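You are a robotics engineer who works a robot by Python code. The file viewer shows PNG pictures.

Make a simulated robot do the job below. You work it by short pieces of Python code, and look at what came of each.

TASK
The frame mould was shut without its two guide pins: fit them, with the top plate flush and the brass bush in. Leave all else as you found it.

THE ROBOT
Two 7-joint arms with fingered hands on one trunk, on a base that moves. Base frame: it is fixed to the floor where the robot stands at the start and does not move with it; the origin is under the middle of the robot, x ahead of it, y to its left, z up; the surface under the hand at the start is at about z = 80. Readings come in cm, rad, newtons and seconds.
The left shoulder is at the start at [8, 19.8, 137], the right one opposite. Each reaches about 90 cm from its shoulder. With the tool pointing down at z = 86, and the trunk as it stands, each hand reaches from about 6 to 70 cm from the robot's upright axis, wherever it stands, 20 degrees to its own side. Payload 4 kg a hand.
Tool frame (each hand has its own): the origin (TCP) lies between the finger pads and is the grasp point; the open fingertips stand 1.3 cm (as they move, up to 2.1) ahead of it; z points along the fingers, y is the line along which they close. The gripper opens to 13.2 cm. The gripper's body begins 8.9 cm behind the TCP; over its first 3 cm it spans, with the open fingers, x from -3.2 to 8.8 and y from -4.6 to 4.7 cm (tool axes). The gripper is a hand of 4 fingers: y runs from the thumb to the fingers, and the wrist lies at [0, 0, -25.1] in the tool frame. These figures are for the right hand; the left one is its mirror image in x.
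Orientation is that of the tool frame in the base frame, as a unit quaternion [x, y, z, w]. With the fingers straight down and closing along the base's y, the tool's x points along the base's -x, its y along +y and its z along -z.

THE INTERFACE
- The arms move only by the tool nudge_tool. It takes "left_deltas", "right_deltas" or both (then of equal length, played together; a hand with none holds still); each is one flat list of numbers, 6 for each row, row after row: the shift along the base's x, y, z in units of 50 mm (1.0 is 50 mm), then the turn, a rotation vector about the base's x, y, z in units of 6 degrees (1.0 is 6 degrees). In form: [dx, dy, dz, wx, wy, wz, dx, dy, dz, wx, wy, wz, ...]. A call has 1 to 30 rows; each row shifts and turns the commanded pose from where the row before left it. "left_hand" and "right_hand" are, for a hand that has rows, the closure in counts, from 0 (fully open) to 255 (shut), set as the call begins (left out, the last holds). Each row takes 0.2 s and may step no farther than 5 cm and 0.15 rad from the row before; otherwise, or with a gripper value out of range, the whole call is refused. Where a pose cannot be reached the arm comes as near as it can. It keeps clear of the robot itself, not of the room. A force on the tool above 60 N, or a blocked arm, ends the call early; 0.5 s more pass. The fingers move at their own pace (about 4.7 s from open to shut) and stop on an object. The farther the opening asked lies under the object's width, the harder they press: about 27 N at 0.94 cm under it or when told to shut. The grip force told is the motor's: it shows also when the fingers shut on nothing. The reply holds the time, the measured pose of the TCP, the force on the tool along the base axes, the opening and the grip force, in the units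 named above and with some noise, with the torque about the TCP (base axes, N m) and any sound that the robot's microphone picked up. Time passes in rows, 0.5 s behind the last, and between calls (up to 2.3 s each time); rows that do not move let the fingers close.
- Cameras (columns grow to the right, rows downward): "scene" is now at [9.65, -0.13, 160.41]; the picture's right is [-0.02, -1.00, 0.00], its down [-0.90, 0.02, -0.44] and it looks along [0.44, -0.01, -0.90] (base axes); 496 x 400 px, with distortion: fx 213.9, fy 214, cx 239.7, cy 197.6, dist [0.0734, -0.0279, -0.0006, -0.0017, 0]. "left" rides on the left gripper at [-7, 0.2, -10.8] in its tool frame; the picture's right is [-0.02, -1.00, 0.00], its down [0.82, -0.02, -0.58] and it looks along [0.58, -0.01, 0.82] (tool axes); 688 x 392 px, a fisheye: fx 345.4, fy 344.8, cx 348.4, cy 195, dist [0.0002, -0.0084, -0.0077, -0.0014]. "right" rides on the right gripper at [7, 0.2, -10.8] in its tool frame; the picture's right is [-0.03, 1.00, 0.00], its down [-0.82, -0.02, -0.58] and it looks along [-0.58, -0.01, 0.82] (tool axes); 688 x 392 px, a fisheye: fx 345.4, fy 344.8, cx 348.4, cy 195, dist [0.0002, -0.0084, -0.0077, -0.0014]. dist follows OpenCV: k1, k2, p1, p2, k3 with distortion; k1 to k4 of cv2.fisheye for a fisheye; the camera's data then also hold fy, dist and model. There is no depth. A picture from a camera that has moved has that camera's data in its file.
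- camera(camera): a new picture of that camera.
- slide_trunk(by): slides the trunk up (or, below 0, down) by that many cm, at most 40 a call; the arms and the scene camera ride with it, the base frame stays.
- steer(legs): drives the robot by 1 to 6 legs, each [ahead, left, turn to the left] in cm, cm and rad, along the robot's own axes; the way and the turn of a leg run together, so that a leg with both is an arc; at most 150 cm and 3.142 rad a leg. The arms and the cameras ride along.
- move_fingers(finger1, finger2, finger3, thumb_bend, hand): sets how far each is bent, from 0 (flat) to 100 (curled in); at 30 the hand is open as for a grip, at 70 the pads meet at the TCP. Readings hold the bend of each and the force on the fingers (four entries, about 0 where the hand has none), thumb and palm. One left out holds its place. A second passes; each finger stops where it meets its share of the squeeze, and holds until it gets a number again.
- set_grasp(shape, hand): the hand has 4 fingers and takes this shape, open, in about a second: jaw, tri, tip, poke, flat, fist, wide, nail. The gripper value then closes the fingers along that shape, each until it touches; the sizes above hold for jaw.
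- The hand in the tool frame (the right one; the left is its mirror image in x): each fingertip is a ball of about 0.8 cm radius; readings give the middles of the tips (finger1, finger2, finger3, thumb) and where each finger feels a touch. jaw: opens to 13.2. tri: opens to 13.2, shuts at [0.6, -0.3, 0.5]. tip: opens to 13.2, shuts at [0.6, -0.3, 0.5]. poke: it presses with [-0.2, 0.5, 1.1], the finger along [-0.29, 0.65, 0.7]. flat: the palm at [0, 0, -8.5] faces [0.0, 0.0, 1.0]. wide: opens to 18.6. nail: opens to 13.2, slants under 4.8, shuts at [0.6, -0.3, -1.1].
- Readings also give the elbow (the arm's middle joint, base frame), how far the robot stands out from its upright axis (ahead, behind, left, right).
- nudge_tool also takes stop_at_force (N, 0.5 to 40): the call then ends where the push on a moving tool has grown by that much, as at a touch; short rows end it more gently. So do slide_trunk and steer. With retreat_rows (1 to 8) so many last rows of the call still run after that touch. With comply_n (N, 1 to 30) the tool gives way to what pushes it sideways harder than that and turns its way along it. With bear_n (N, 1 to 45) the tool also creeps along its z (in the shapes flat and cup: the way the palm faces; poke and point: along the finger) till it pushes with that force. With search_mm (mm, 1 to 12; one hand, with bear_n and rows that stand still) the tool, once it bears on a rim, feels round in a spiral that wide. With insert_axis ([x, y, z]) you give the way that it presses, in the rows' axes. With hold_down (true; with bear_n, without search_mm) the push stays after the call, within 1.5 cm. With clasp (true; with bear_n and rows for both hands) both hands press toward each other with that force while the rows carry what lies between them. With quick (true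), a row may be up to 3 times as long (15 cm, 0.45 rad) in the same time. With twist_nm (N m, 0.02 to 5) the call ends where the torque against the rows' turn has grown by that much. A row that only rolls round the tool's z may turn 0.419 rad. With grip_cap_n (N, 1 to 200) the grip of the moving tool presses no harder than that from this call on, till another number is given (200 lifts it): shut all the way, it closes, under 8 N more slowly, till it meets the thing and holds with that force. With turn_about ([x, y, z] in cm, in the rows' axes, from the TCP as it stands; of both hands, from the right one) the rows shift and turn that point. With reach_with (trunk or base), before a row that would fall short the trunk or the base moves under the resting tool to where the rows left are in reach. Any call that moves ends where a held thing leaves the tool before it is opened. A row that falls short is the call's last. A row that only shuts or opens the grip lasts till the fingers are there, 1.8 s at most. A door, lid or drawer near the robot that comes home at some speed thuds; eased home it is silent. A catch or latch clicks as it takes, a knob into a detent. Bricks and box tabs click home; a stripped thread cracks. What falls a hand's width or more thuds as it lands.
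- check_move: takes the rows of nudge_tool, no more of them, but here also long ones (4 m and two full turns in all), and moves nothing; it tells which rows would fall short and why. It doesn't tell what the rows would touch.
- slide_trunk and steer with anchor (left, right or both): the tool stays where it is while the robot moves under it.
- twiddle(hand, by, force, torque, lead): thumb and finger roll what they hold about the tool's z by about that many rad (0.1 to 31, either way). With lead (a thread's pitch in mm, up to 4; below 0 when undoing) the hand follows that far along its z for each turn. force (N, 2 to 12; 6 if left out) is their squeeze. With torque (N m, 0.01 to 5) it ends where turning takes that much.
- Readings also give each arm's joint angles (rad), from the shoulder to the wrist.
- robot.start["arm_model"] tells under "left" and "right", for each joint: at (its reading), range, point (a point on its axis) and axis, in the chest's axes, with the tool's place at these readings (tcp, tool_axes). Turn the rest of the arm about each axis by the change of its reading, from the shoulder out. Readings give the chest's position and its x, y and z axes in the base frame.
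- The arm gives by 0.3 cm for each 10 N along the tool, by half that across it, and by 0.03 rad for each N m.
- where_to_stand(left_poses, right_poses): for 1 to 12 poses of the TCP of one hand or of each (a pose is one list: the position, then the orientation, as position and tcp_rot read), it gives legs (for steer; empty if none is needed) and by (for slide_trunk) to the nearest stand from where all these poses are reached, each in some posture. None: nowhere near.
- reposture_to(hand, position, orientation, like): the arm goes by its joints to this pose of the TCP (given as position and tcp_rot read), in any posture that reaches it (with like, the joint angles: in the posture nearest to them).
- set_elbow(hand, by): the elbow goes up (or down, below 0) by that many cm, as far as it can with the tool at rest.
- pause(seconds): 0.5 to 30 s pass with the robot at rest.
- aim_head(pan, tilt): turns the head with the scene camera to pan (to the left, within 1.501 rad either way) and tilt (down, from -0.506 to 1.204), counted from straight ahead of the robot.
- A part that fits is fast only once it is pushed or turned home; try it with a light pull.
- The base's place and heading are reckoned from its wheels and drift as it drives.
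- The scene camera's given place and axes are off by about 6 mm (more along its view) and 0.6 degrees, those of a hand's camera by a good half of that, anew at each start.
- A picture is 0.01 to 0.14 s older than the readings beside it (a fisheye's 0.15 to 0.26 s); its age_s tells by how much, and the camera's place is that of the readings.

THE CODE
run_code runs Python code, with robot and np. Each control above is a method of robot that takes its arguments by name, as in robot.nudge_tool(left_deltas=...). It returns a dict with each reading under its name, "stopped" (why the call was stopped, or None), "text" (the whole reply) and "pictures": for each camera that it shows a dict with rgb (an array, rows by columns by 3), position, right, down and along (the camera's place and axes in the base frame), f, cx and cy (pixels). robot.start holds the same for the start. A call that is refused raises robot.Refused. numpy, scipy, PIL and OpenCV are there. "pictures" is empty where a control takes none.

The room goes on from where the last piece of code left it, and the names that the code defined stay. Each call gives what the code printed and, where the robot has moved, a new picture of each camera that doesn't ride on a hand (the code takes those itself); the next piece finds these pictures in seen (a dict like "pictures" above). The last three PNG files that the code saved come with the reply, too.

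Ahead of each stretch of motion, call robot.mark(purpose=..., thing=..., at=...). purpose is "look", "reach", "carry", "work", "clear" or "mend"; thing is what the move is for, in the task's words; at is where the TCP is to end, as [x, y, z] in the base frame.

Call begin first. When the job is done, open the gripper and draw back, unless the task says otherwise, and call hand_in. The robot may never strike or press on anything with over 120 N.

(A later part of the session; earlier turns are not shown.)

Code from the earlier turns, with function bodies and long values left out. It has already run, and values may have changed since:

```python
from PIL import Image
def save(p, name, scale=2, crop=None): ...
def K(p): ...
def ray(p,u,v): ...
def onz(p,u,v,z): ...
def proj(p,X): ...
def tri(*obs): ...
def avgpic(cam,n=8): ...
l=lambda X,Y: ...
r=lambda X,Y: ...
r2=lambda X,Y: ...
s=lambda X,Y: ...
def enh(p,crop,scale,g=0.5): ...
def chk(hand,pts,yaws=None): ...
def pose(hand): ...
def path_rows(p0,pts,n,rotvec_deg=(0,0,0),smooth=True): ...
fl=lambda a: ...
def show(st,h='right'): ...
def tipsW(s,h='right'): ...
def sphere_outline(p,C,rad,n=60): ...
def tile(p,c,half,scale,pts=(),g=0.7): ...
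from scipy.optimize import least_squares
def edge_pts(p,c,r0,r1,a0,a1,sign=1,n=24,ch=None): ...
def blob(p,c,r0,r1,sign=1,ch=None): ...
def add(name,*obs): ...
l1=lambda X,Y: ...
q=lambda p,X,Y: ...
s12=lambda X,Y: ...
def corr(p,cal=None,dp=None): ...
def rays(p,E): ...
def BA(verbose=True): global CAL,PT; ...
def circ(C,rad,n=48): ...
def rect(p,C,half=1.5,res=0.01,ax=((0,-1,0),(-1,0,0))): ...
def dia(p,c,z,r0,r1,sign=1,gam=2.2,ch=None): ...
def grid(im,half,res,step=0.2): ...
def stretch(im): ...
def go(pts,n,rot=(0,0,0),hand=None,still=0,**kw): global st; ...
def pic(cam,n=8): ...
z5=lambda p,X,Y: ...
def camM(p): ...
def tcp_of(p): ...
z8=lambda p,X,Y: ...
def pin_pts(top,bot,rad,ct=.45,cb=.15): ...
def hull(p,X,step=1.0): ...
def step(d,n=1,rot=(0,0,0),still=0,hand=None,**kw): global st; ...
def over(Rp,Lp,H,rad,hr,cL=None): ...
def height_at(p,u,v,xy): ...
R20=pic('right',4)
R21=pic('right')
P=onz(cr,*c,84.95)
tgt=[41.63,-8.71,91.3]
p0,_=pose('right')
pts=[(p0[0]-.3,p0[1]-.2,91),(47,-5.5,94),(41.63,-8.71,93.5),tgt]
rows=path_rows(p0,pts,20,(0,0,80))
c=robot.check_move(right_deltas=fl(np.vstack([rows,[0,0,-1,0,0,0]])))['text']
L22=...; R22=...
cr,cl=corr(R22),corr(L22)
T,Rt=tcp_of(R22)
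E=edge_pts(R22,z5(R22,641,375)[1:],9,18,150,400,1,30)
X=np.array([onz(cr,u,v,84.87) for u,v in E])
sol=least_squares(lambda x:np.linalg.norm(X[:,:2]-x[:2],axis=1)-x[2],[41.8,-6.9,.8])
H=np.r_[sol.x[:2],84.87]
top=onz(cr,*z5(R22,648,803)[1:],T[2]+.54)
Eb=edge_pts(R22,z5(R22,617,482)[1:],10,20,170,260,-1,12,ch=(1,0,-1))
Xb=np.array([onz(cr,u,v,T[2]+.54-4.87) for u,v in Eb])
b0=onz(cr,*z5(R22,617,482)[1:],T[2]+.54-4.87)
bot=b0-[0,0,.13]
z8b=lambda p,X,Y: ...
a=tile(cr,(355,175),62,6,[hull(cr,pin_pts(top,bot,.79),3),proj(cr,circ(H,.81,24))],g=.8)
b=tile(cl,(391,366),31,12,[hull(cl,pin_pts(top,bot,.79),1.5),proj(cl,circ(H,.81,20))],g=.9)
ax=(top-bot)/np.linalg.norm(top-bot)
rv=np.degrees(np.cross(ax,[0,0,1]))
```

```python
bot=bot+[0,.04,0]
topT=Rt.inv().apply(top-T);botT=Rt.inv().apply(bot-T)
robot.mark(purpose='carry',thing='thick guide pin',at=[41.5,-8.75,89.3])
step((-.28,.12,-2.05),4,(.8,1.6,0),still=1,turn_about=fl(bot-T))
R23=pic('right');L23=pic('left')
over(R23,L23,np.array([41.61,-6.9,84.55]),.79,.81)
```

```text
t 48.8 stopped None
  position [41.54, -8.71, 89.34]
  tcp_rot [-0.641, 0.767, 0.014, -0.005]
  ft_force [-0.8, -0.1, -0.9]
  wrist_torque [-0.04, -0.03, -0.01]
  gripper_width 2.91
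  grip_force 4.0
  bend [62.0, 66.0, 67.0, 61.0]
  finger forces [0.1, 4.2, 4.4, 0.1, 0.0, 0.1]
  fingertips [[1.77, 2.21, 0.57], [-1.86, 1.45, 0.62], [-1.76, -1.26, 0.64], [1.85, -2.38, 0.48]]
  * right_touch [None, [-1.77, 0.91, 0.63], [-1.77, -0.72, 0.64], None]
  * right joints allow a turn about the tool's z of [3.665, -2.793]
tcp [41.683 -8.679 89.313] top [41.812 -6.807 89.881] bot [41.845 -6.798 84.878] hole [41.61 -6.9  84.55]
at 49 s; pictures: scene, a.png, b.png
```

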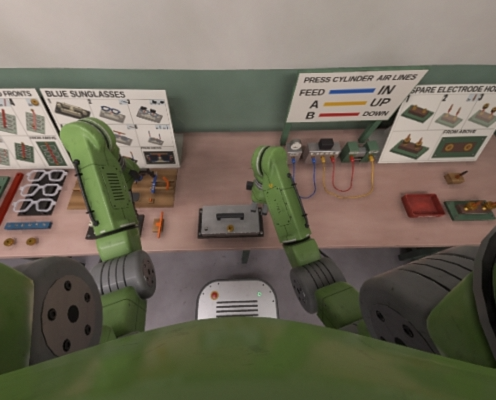

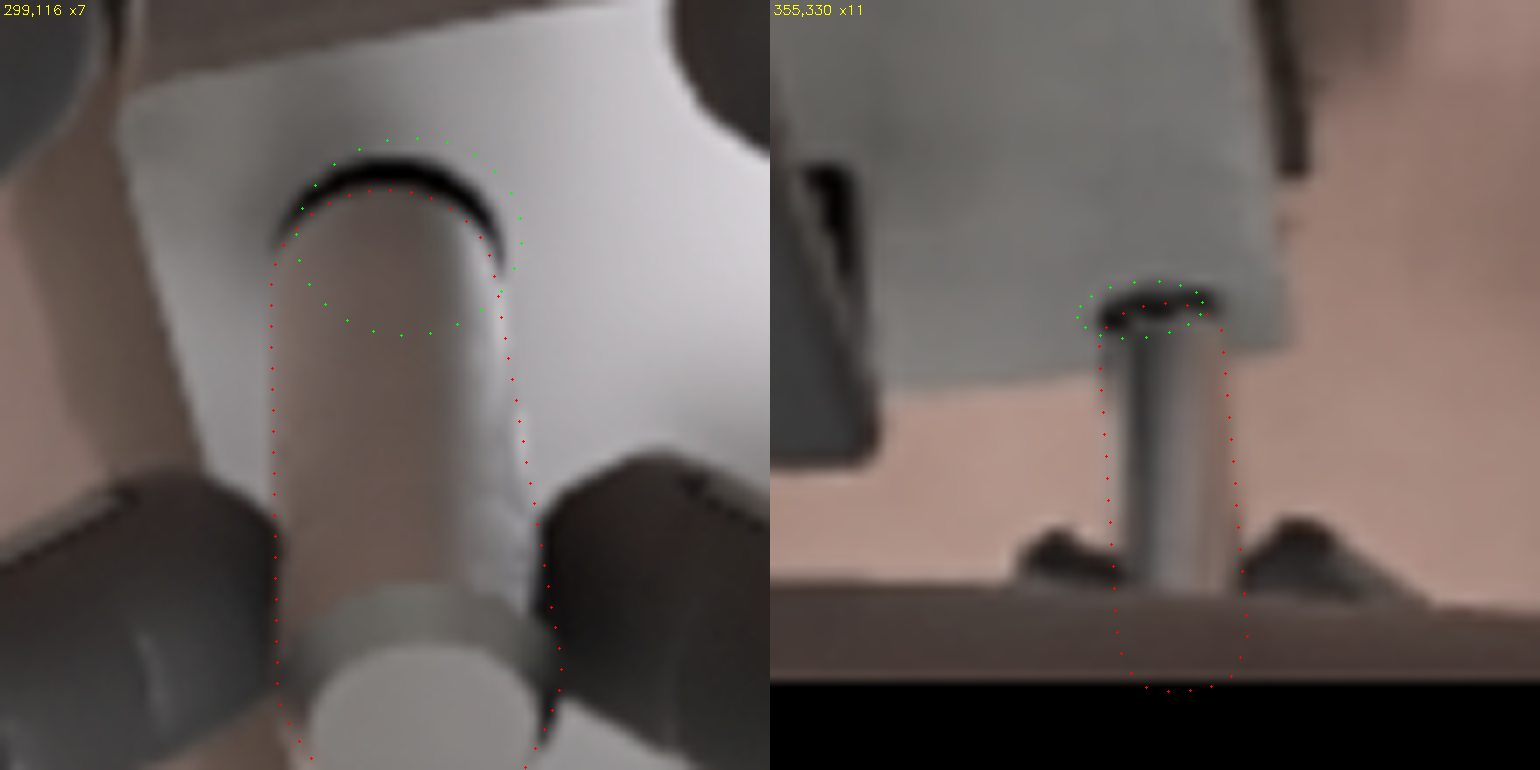

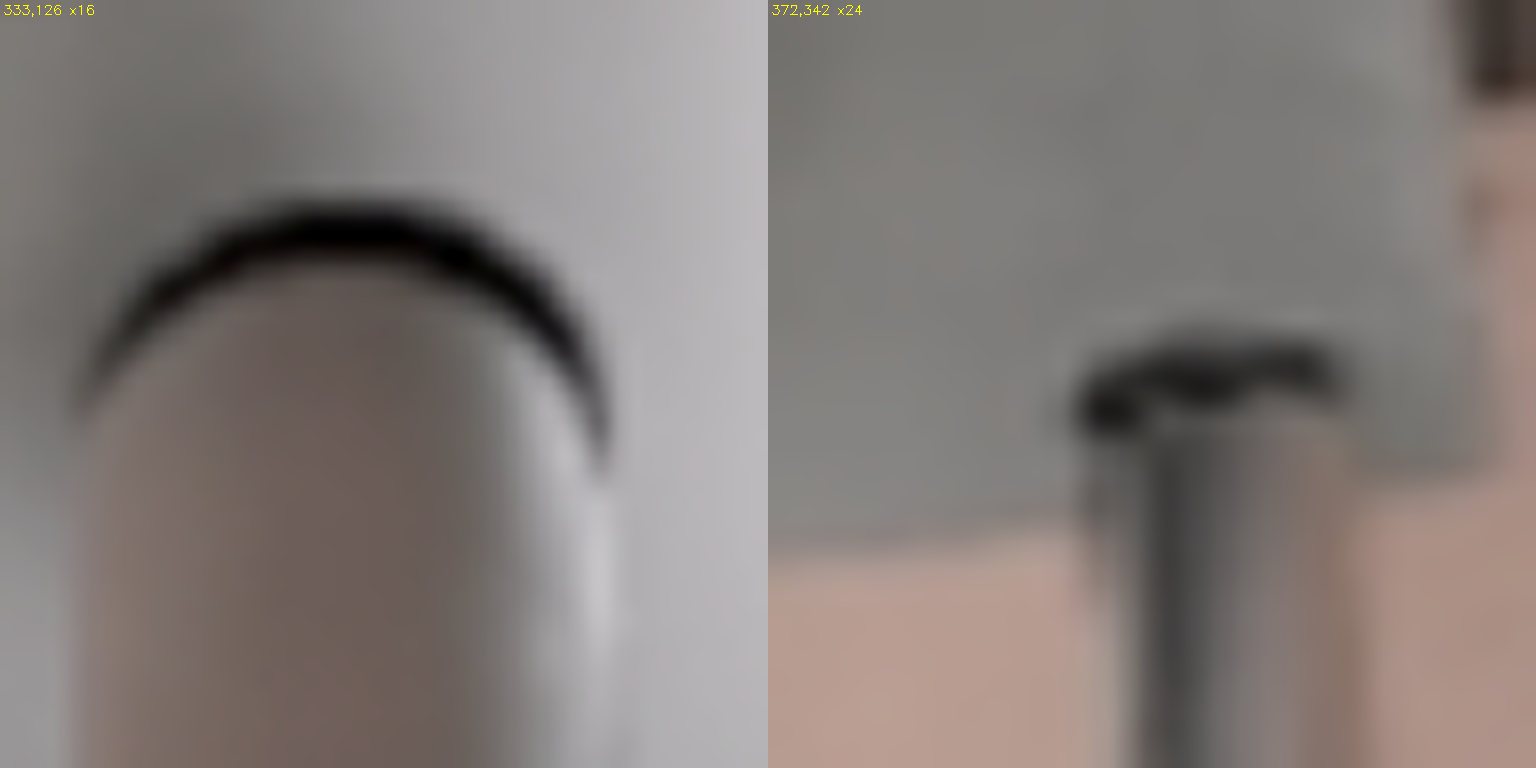

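```python
robot.mark(purpose='carry',thing='thick guide pin',at=[41.5,-8.7,86.4])
rows=[[-.015/5,0,-.17/5,0,0,0]]*3+[[0,0,-.3/5,0,0,0]]*8
st=robot.nudge_tool(right_deltas=fl(rows),stop_at_force=4);show(st)
R24=pic('right');L24=pic('left')
save(R24,'r.png',4,(230,60,470,260));save(L24,'l.png',6,(280,255,440,392))
```

```text
t 51.4 stopped None
  position [41.65, -8.79, 86.45]
  tcp_rot [-0.642, 0.767, 0.014, -0.005]
  ft_force [1.0, 0.0, -1.0]
  wrist_torque [-0.03, -0.02, -0.03]
  gripper_width 2.91
  grip_force 4.5
  bend [62.0, 66.0, 67.0, 61.0]
  finger forces [0.1, 4.3, 4.4, 0.0, 0.0, 0.0]
  fingertips [[1.77, 2.21, 0.57], [-1.86, 1.45, 0.62], [-1.76, -1.26, 0.64], [1.85, -2.38, 0.48]]
  * right_touch [None, [-1.75, 0.89, 0.61], [-1.78, -0.68, 0.55], None]
  * right joints allow a turn about the tool's z of [3.491, -2.793]
at 51 s; pictures: scene, r.png, l.png
```

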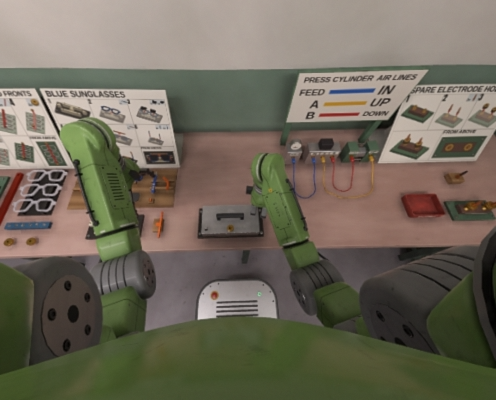

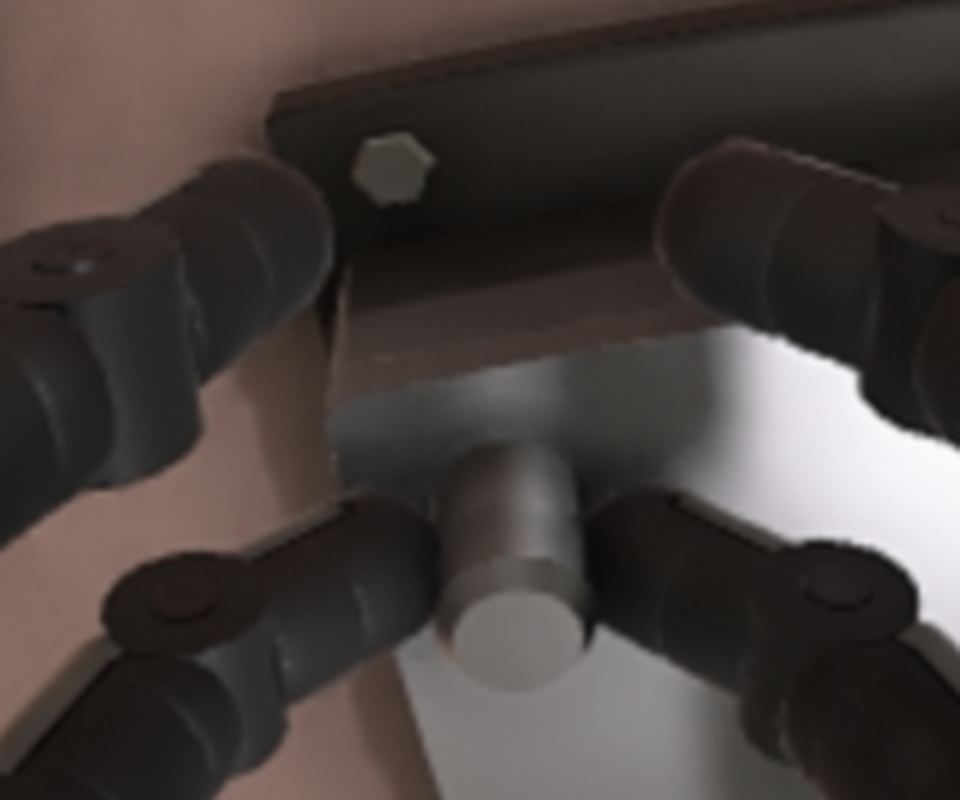

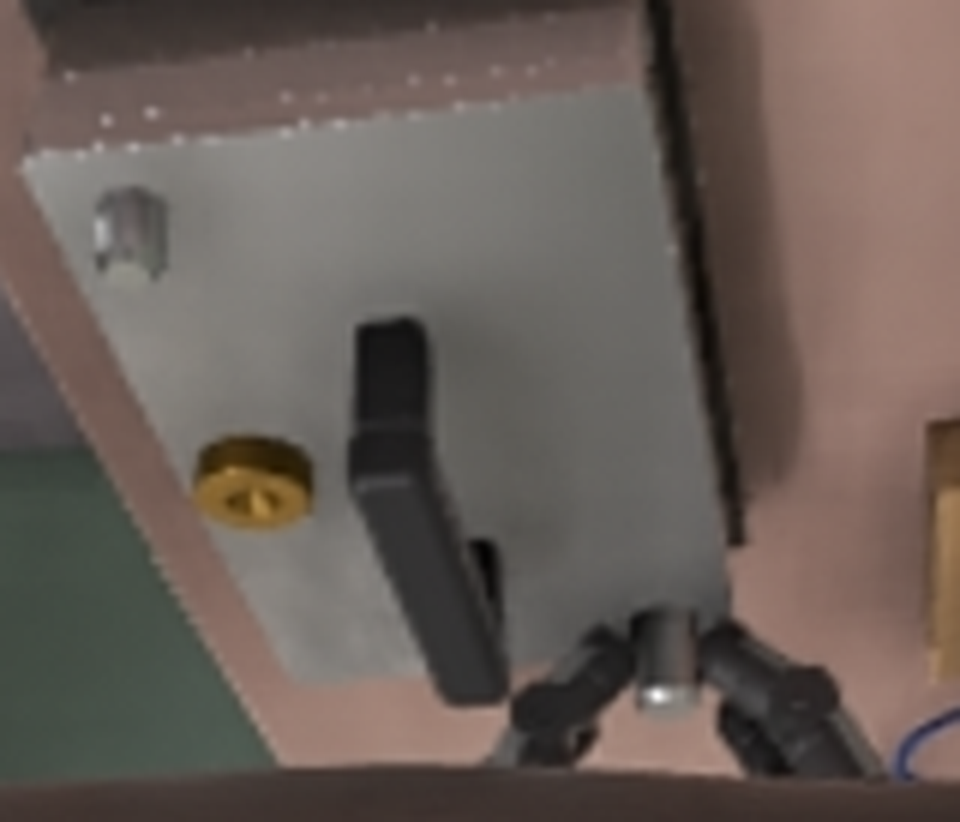

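```python
robot.mark(purpose='clear',thing='thick guide pin',at=st['right_position'])
st=robot.move_fingers(finger2=62,finger3=62,hand='right');show(st)
R25=pic('right');L25=pic('left')
save(R25,'r.png',5,(230,60,470,260));save(L25,'l.png',8,(280,255,440,392))
```

```text
t 52.3 stopped None
  position [41.65, -8.79, 86.49]
  tcp_rot [-0.642, 0.767, 0.014, -0.004]
  ft_force [0.1, -0.1, 0.1]
  wrist_torque [-0.02, -0.01, 0.03]
  gripper_width 2.91
  grip_force 0.0
  bend [62.0, 62.0, 62.0, 61.0]
  finger forces [0.0, 0.0, 0.0, 0.0, 0.1, 0.0]
  fingertips [[1.77, 2.21, 0.57], [-1.82, 2.08, 0.54], [-1.8, -2.1, 0.55], [1.85, -2.38, 0.48]]
  * left_mean force [-0.23, -0.1, 0.17]
  * right_mean force [0.05, -0.11, -0.17]
at 52 s; pictures: scene, r.png, l.png
```

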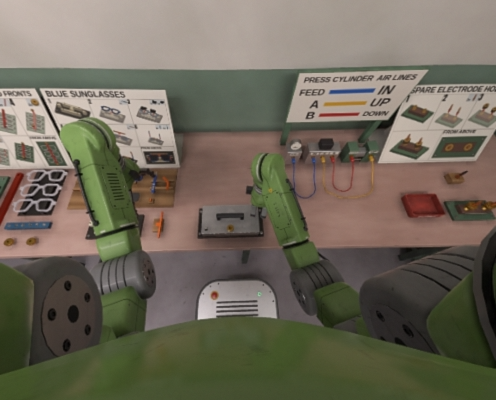

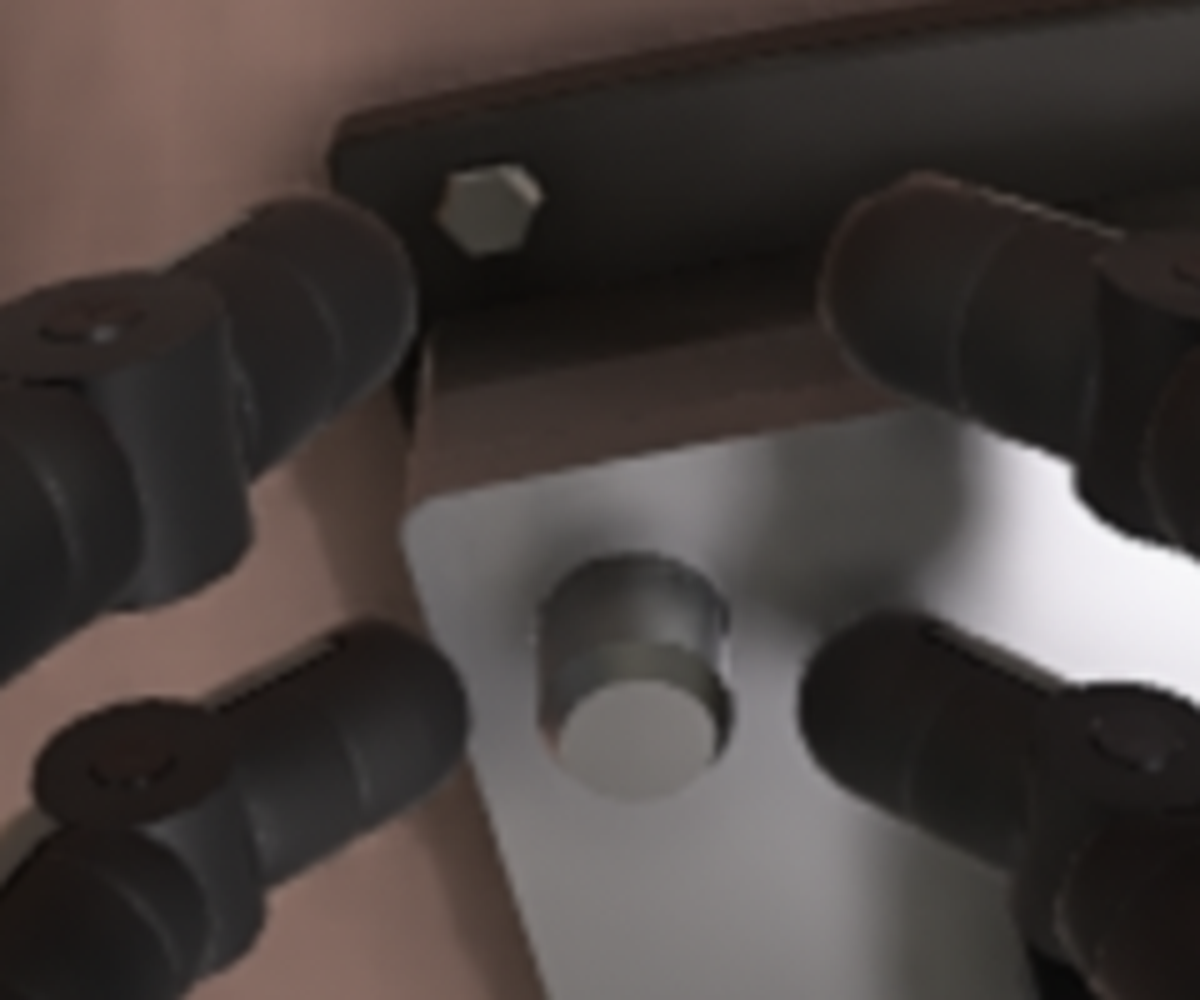

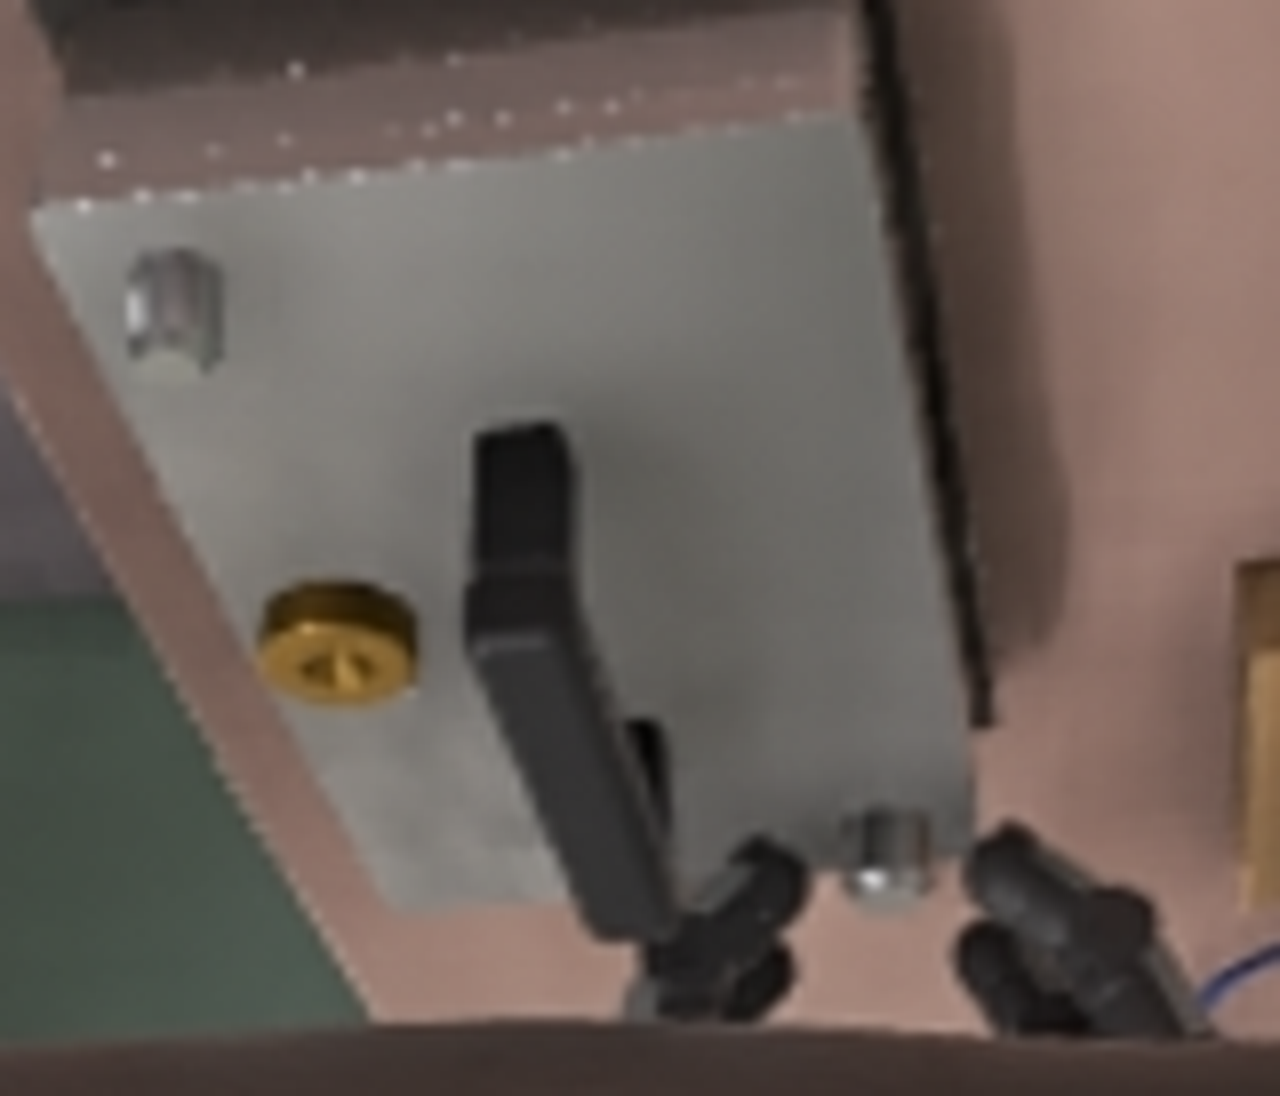

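```python
cr=corr(R25);T,Rt=tcp_of(R25);fw=-Rt.apply([1,0,0]);fw[2]=0
rim=onz(cr,*z5(R25,632,551)[1:],84.8);H=rim+.81*fw;print('hole',H,'top',height_at(cr,*z5(R25,636,740)[1:],H))
pair=T+Rt.apply([-1.8,.08,1.3]);print('pair',pair)
d=H-pair;d[2]=2.0;print(d)
robot.mark(purpose='work',thing='thick guide pin',at=fl(T+[d[0],d[1],1.2]))
step(d,3)
rows=[[0]*6]*5+[[0,0,-.2/5,0,0,0]]*12
st=robot.nudge_tool(right_deltas=fl(rows),right_hand=255,stop_at_force=35);print('\n'.join(x for x in st['text'].split('\n') if not x.startswith('left')))
R26=pic('right');L26=pic('left')
save(R26,'r.png',4,(230,60,470,260));save(L26,'l.png',8,(280,255,440,392))
```

```text
hole [41.798 -6.963 84.8  ] top [41.841 -6.969 86.347]
pair [41.859 -7.087 85.364]
[-0.06   0.124  2.   ]
t 53.3 stopped None
  position [41.58, -8.67, 88.59]
  tcp_rot [-0.642, 0.767, 0.013, -0.004]
  ft_force [-0.3, -1.4, 0.2]
  wrist_torque [0.01, 0.02, 0.03]
  gripper_width 2.91
  grip_force 0.1
  bend [62.0, 62.0, 62.0, 61.0]
  finger forces [0.0, 0.0, 0.0, 0.0, 0.1, 0.1]
  fingertips [[1.77, 2.21, 0.57], [-1.82, 2.08, 0.54], [-1.8, -2.1, 0.55], [1.85, -2.38, 0.48]]
  * right joints allow a turn about the tool's z of [3.665, -2.793]
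time_s: 58.2
right_position: [41.42, -8.62, 87.29]
right_tcp_rot: [-0.643, 0.766, 0.015, 0.003]
right_ft_force: [-3.8, -0.5, 26.6]
right_wrist_torque: [0.34, -0.13, 0.06]
right_gripper_width: 0.2
right_grip_force: 3.0
right_shape: tri
right_bend: [71.0, 74.0, 68.0, 70.0]
right_finger forces: [0.0, 22.7, 8.4, 0.1, 0.0, 0.1]
right_fingertips: [[1.72, 0.65, 0.55], [-1.75, 0.05, -0.04], [-1.84, -1.08, 0.45], [1.8, -0.67, 0.5]]
right_touch: [-, [-1.57, -0.27, 0.75], [-1.81, -0.72, 0.61], -]
right_joint angles: [-0.297, -0.305, 0.73, 1.421, 2.302, 2.347, -0.393]
right_elbow: [13.02, -18.53, 107.28]
right joints allow a turn about the tool's z of: [3.491, -2.793]
trunk travel left (down, up): [-78.3, 5.7]
robot x, y, heading: [0.03, 0.33, 0.001]
stands out: [51.5, 27.5, 40.4, 28.2]
chest position: [-0.24, -0.04, 137.25]
chest axes: [[1.0, -0.0001, 0.0013], [0.0001, 1.0, -0.0007], [-0.0013, 0.0007, 1.0]]
head pan, tilt: [-0.023, 1.119]
at 58 s; pictures: scene, r.png, l.png
```

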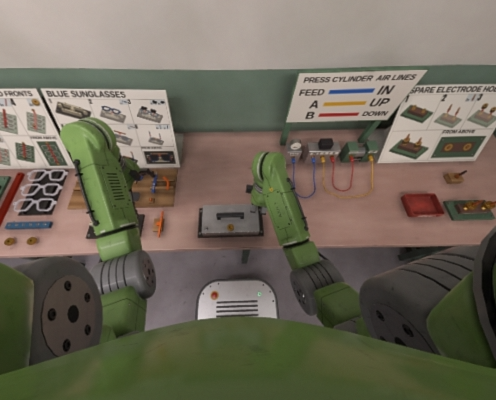

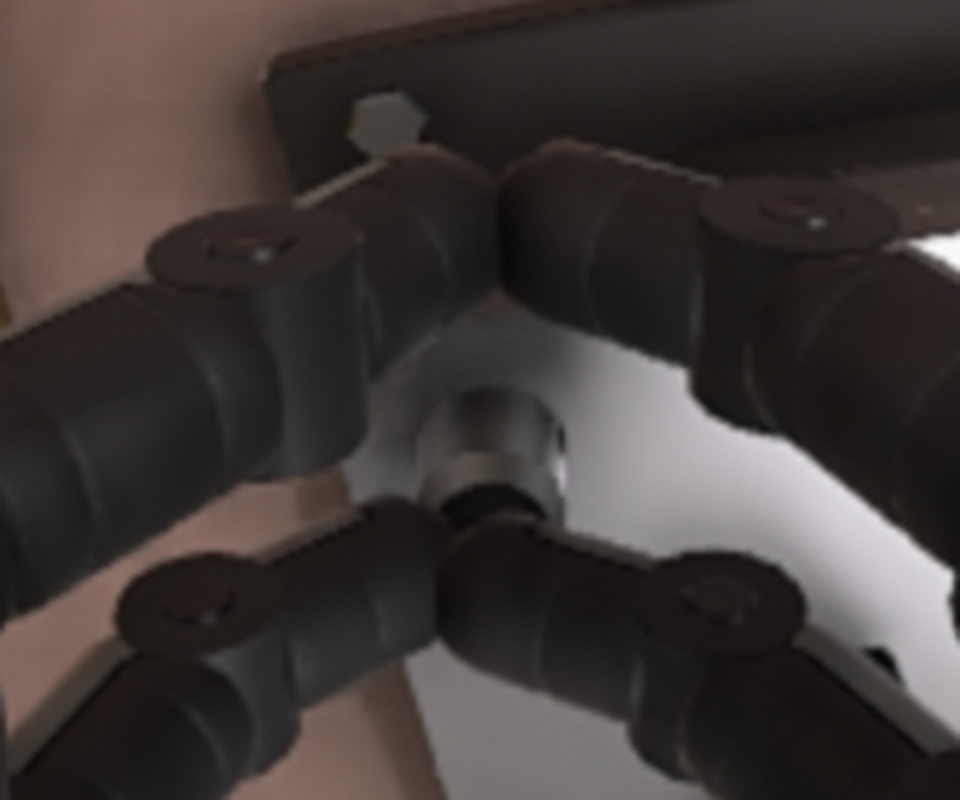

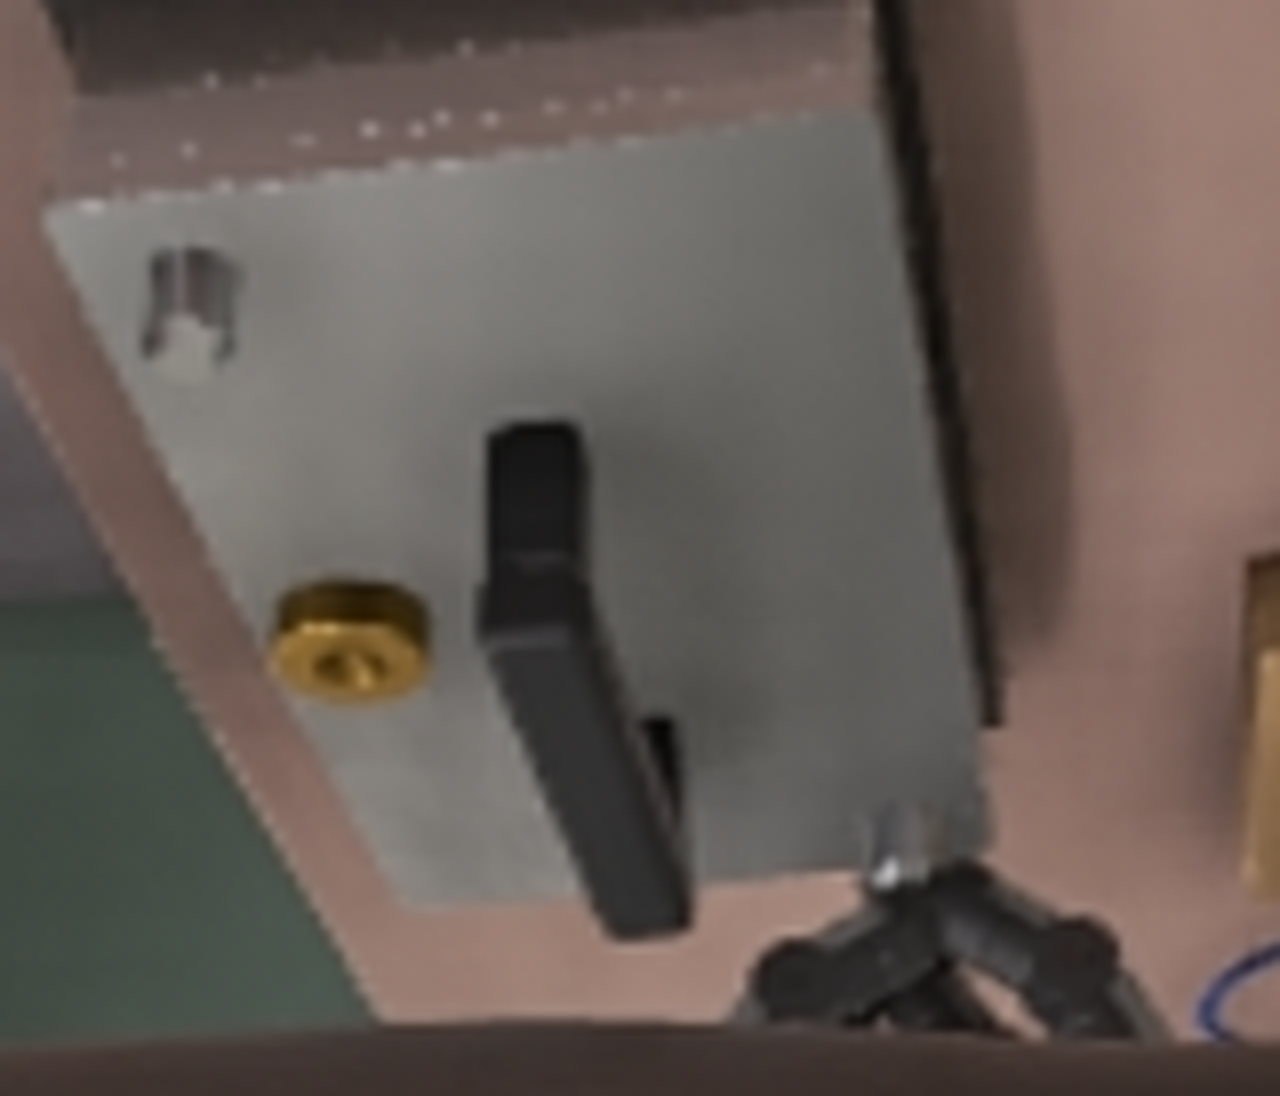

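```python
robot.mark(purpose='work',thing='thick guide pin',at=[41.4,-8.6,87.0])
step((0,0,-1.0),5,stop_at_force=16);print([x for x in st['text'].split('\n') if 'sound' in x or 'hear' in x or 'click' in x])
R27=pic('right')
Image.fromarray(np.hstack([tile(R26,(353,180),55,6,g=.7),tile(R27,(353,180),55,6,g=.7)])).save('a.png')
```

```text
t 59.7 stopped None
  position [41.63, -8.41, 86.36]
  tcp_rot [-0.643, 0.766, 0.015, 0.007]
  ft_force [-2.6, 1.0, 28.9]
  wrist_torque [0.44, -0.27, 0.05]
  gripper_width 0.25
  grip_force 3.1
  bend [71.0, 80.0, 65.0, 70.0]
  finger forces [0.0, 32.2, 16.8, 0.0, 0.1, 0.0]
  fingertips [[1.72, 0.65, 0.55], [-1.76, -0.85, -0.69], [-1.87, -1.53, 0.59], [1.8, -0.67, 0.5]]
  * right_touch [None, [-1.59, -0.93, -0.06], [-1.66, -1.44, 0.63], None]
  * right joints allow a turn about the tool's z of [3.491, -2.793]
[]
at 60 s; pictures: scene, a.png
```

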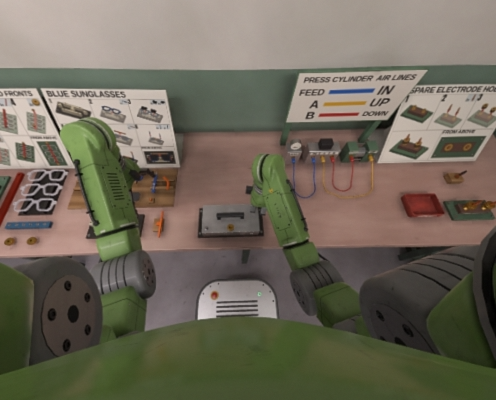

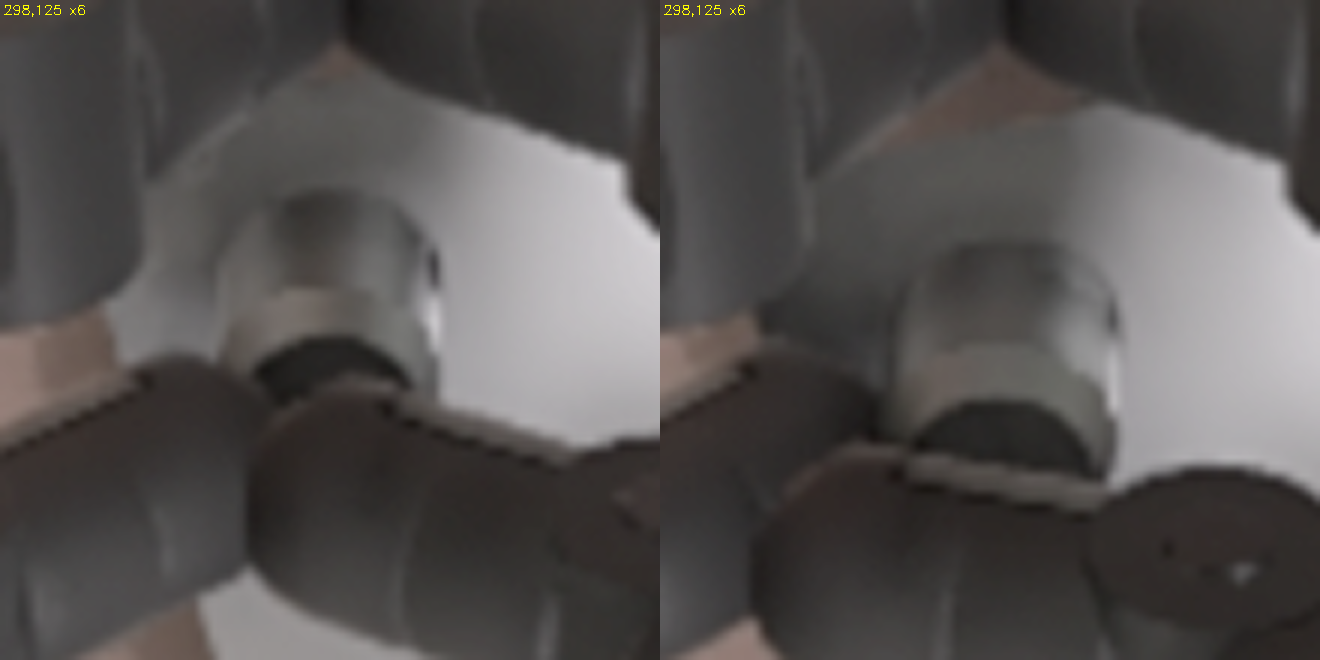

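```python
robot.mark(purpose='clear',thing='frame mould',at=[41.5,-18,98])
p0,_=pose('right')
pts=[p0+[0,0,7],(41.5,-18,99)]
print(robot.check_move(right_deltas=fl(path_rows(p0,pts,14,(-.8,-1.6,0))))['text'])
go(pts,14,(-.8,-1.6,0),hand=0)
R28=pic('right');L28=pic('left');S28=pic('scene')
save(R28,'r.png',2);save(L28,'l.png',6,(260,210,480,385));save(S28,'s.png',3)
```

```text
every row is in reach
right fingertips at the last pose, as now bent (base frame): [[40.4, -19.9, 97.2], [42.5, -16.6, 98.4], [43.1, -16.7, 97.1], [41.7, -20.1, 97.2]]
t 63.6 stopped None
  position [41.23, -18.38, 97.78]
  tcp_rot [-0.641, 0.768, 0.0, 0.001]
  ft_force [0.4, -0.7, 0.5]
  wrist_torque [0.02, -0.01, -0.01]
  gripper_width 13.11
  grip_force 0.2
  bend [30.0, 30.0, 30.0, 30.0]
  finger forces [0.0, 0.0, 0.0, 0.0, 0.0, 0.1]
  fingertips [[1.92, 7.29, 0.49], [-1.73, 7.42, 0.54], [-1.75, -7.42, 0.49], [1.82, -7.44, 0.47]]
  * right joints allow a turn about the tool's z of [4.014, -2.269]
at 64 s; pictures: scene, r.png, l.png, s.png
```

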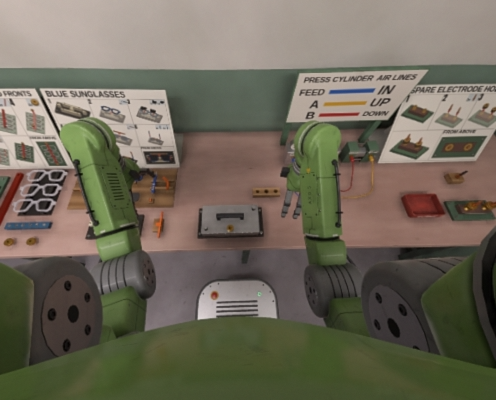

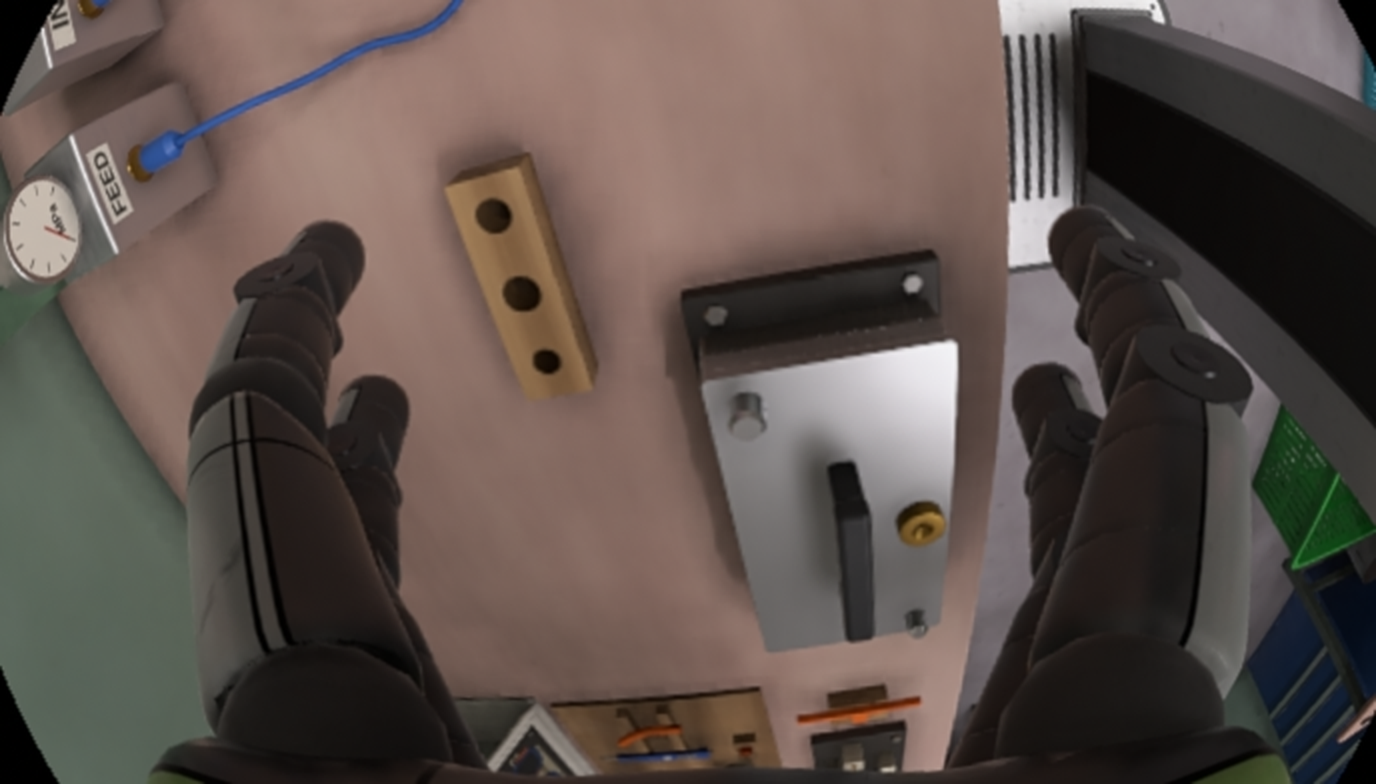

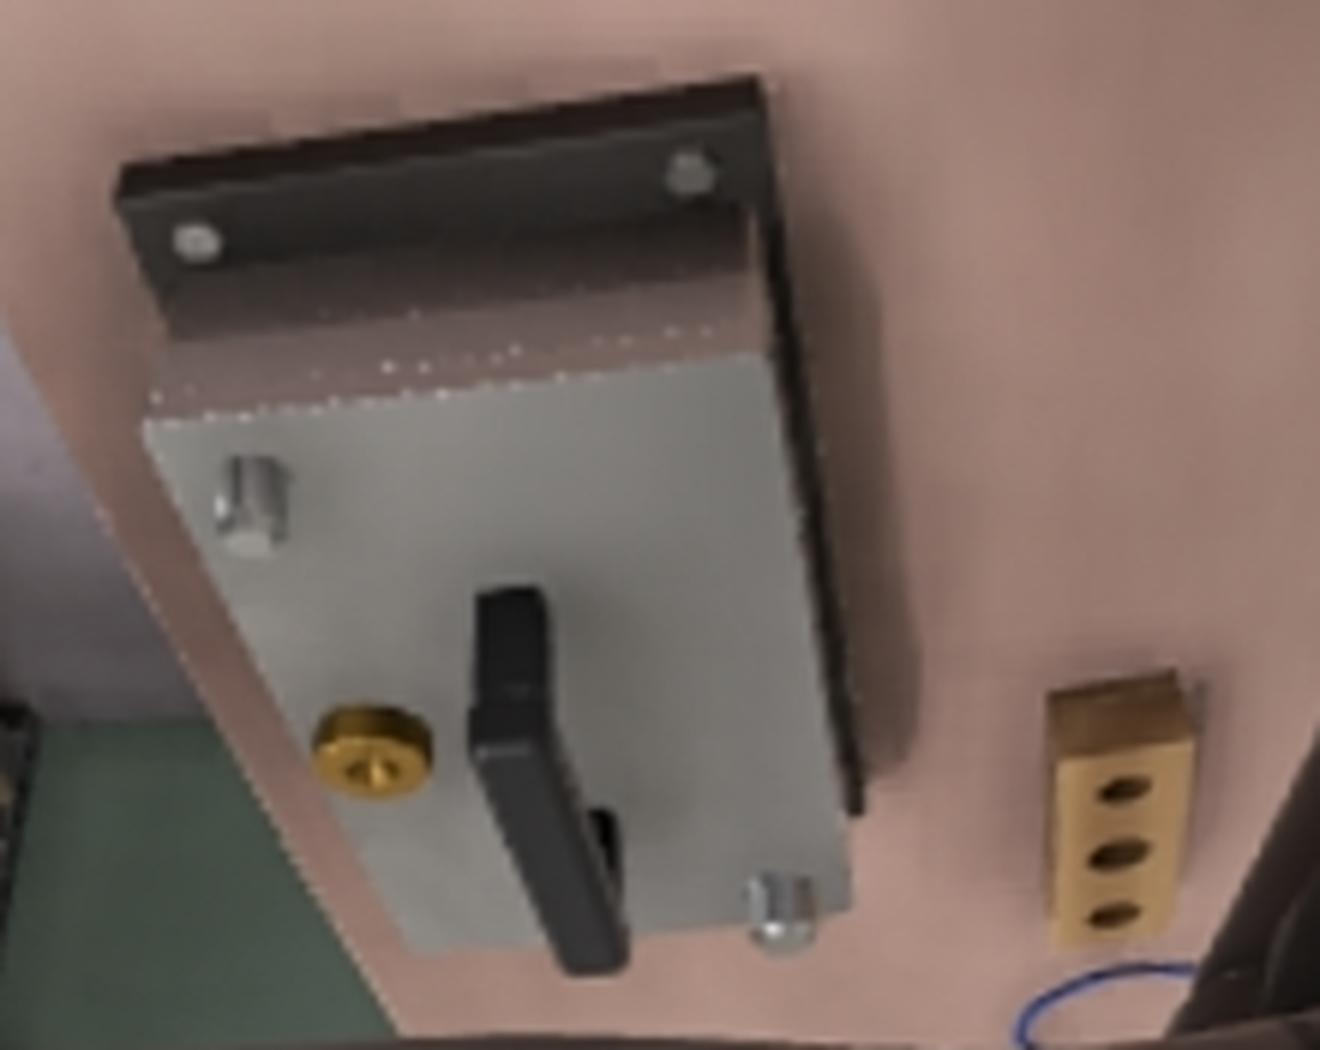

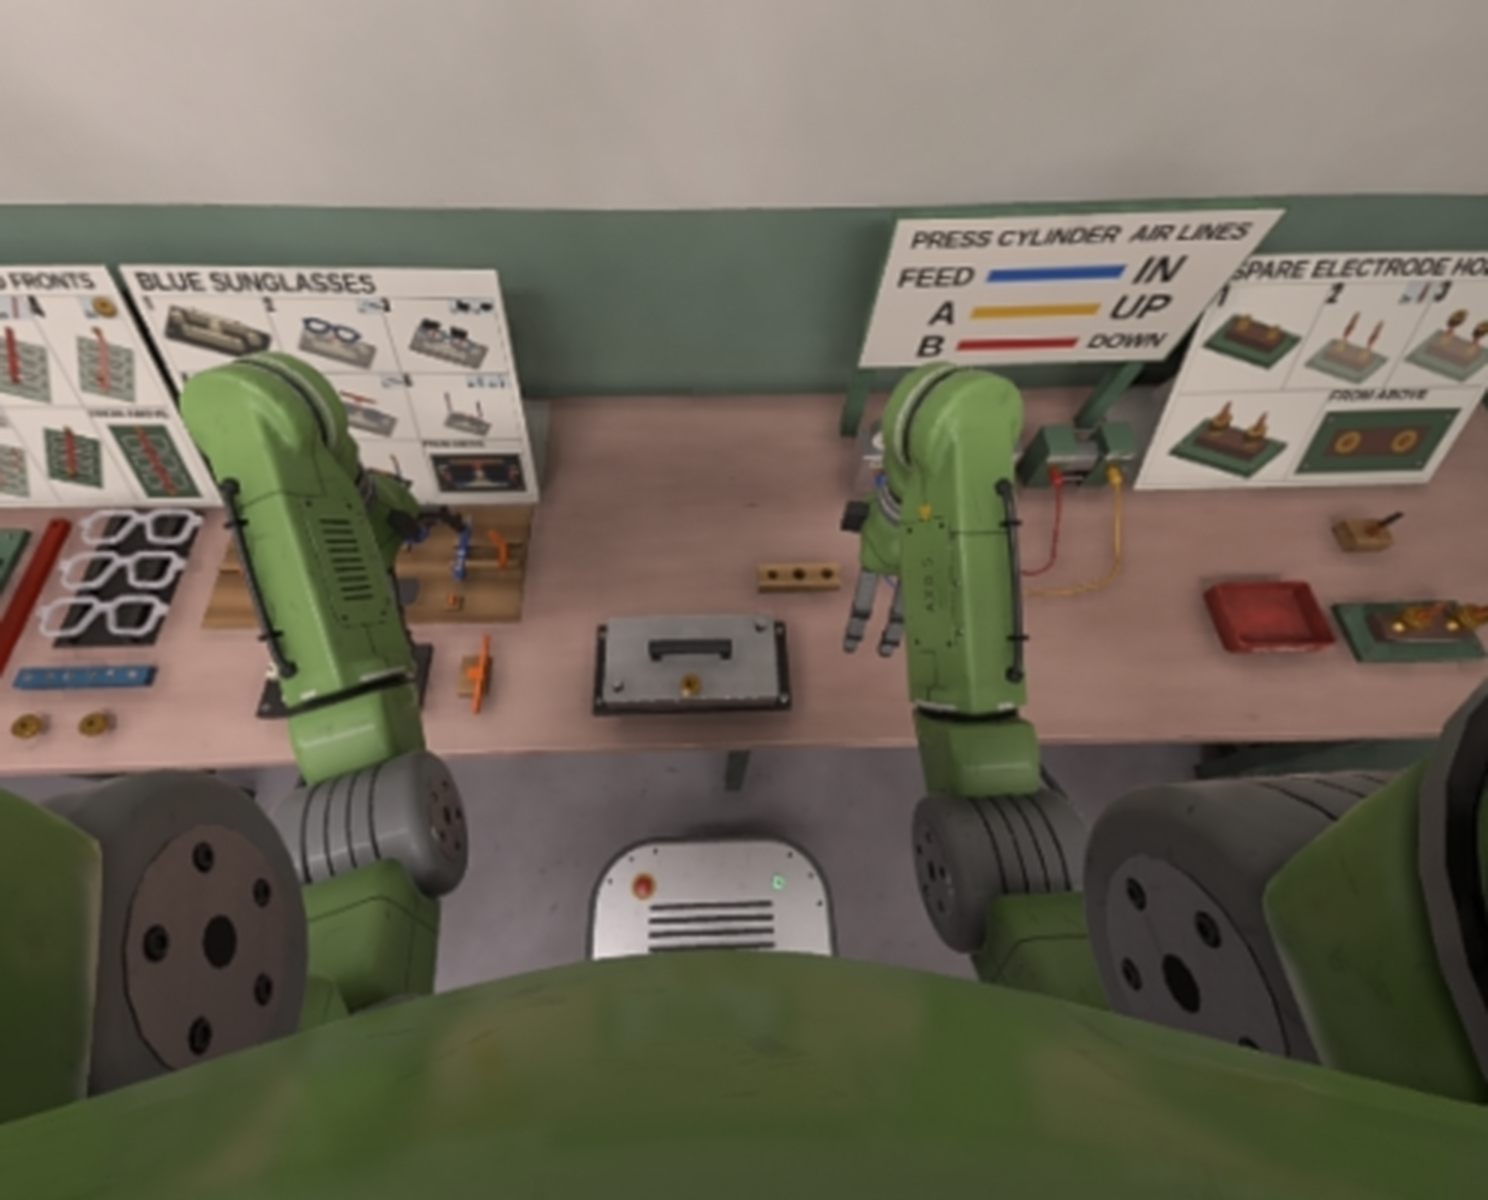

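```python
cr,cl=corr(R28),corr(L28)
l6=lambda X,Y:(cl,260+X/6-.5,210+Y/6-.5)
print('thick',tri(q(cr,747,425),l6(783,938)),'thin',tri(q(cr,918,631),l6(248,543)),'bush',tri(q(cr,922,529),l6(373,768)))
print('corners',tri(q(cr,702,384),l6(851,909)),tri(q(cr,957,341),l6(415,952)),tri(q(cr,767,651),l6(770,355)))
Image.fromarray(np.hstack([tile(R28,(415,235),100,4,g=.7),tile(R28,(460,262),25,16,g=.7)])).save('a.png')
```

```text
thick (array([41.665, -6.912, 85.954]), [0.02, 0.02]) thin (array([34.054, 10.47 , 86.028]), [0.04, 0.04]) bush (array([34.07 ,  1.887, 85.491]), [0.04, 0.04])
corners (array([43.268, -8.413, 84.635]), [0.03, 0.03]) (array([32.418, -8.495, 84.643]), [0.13, 0.13]) (array([43.322, 12.142, 84.638]), [0.08, 0.08])
at 64 s; pictures: a.png
```

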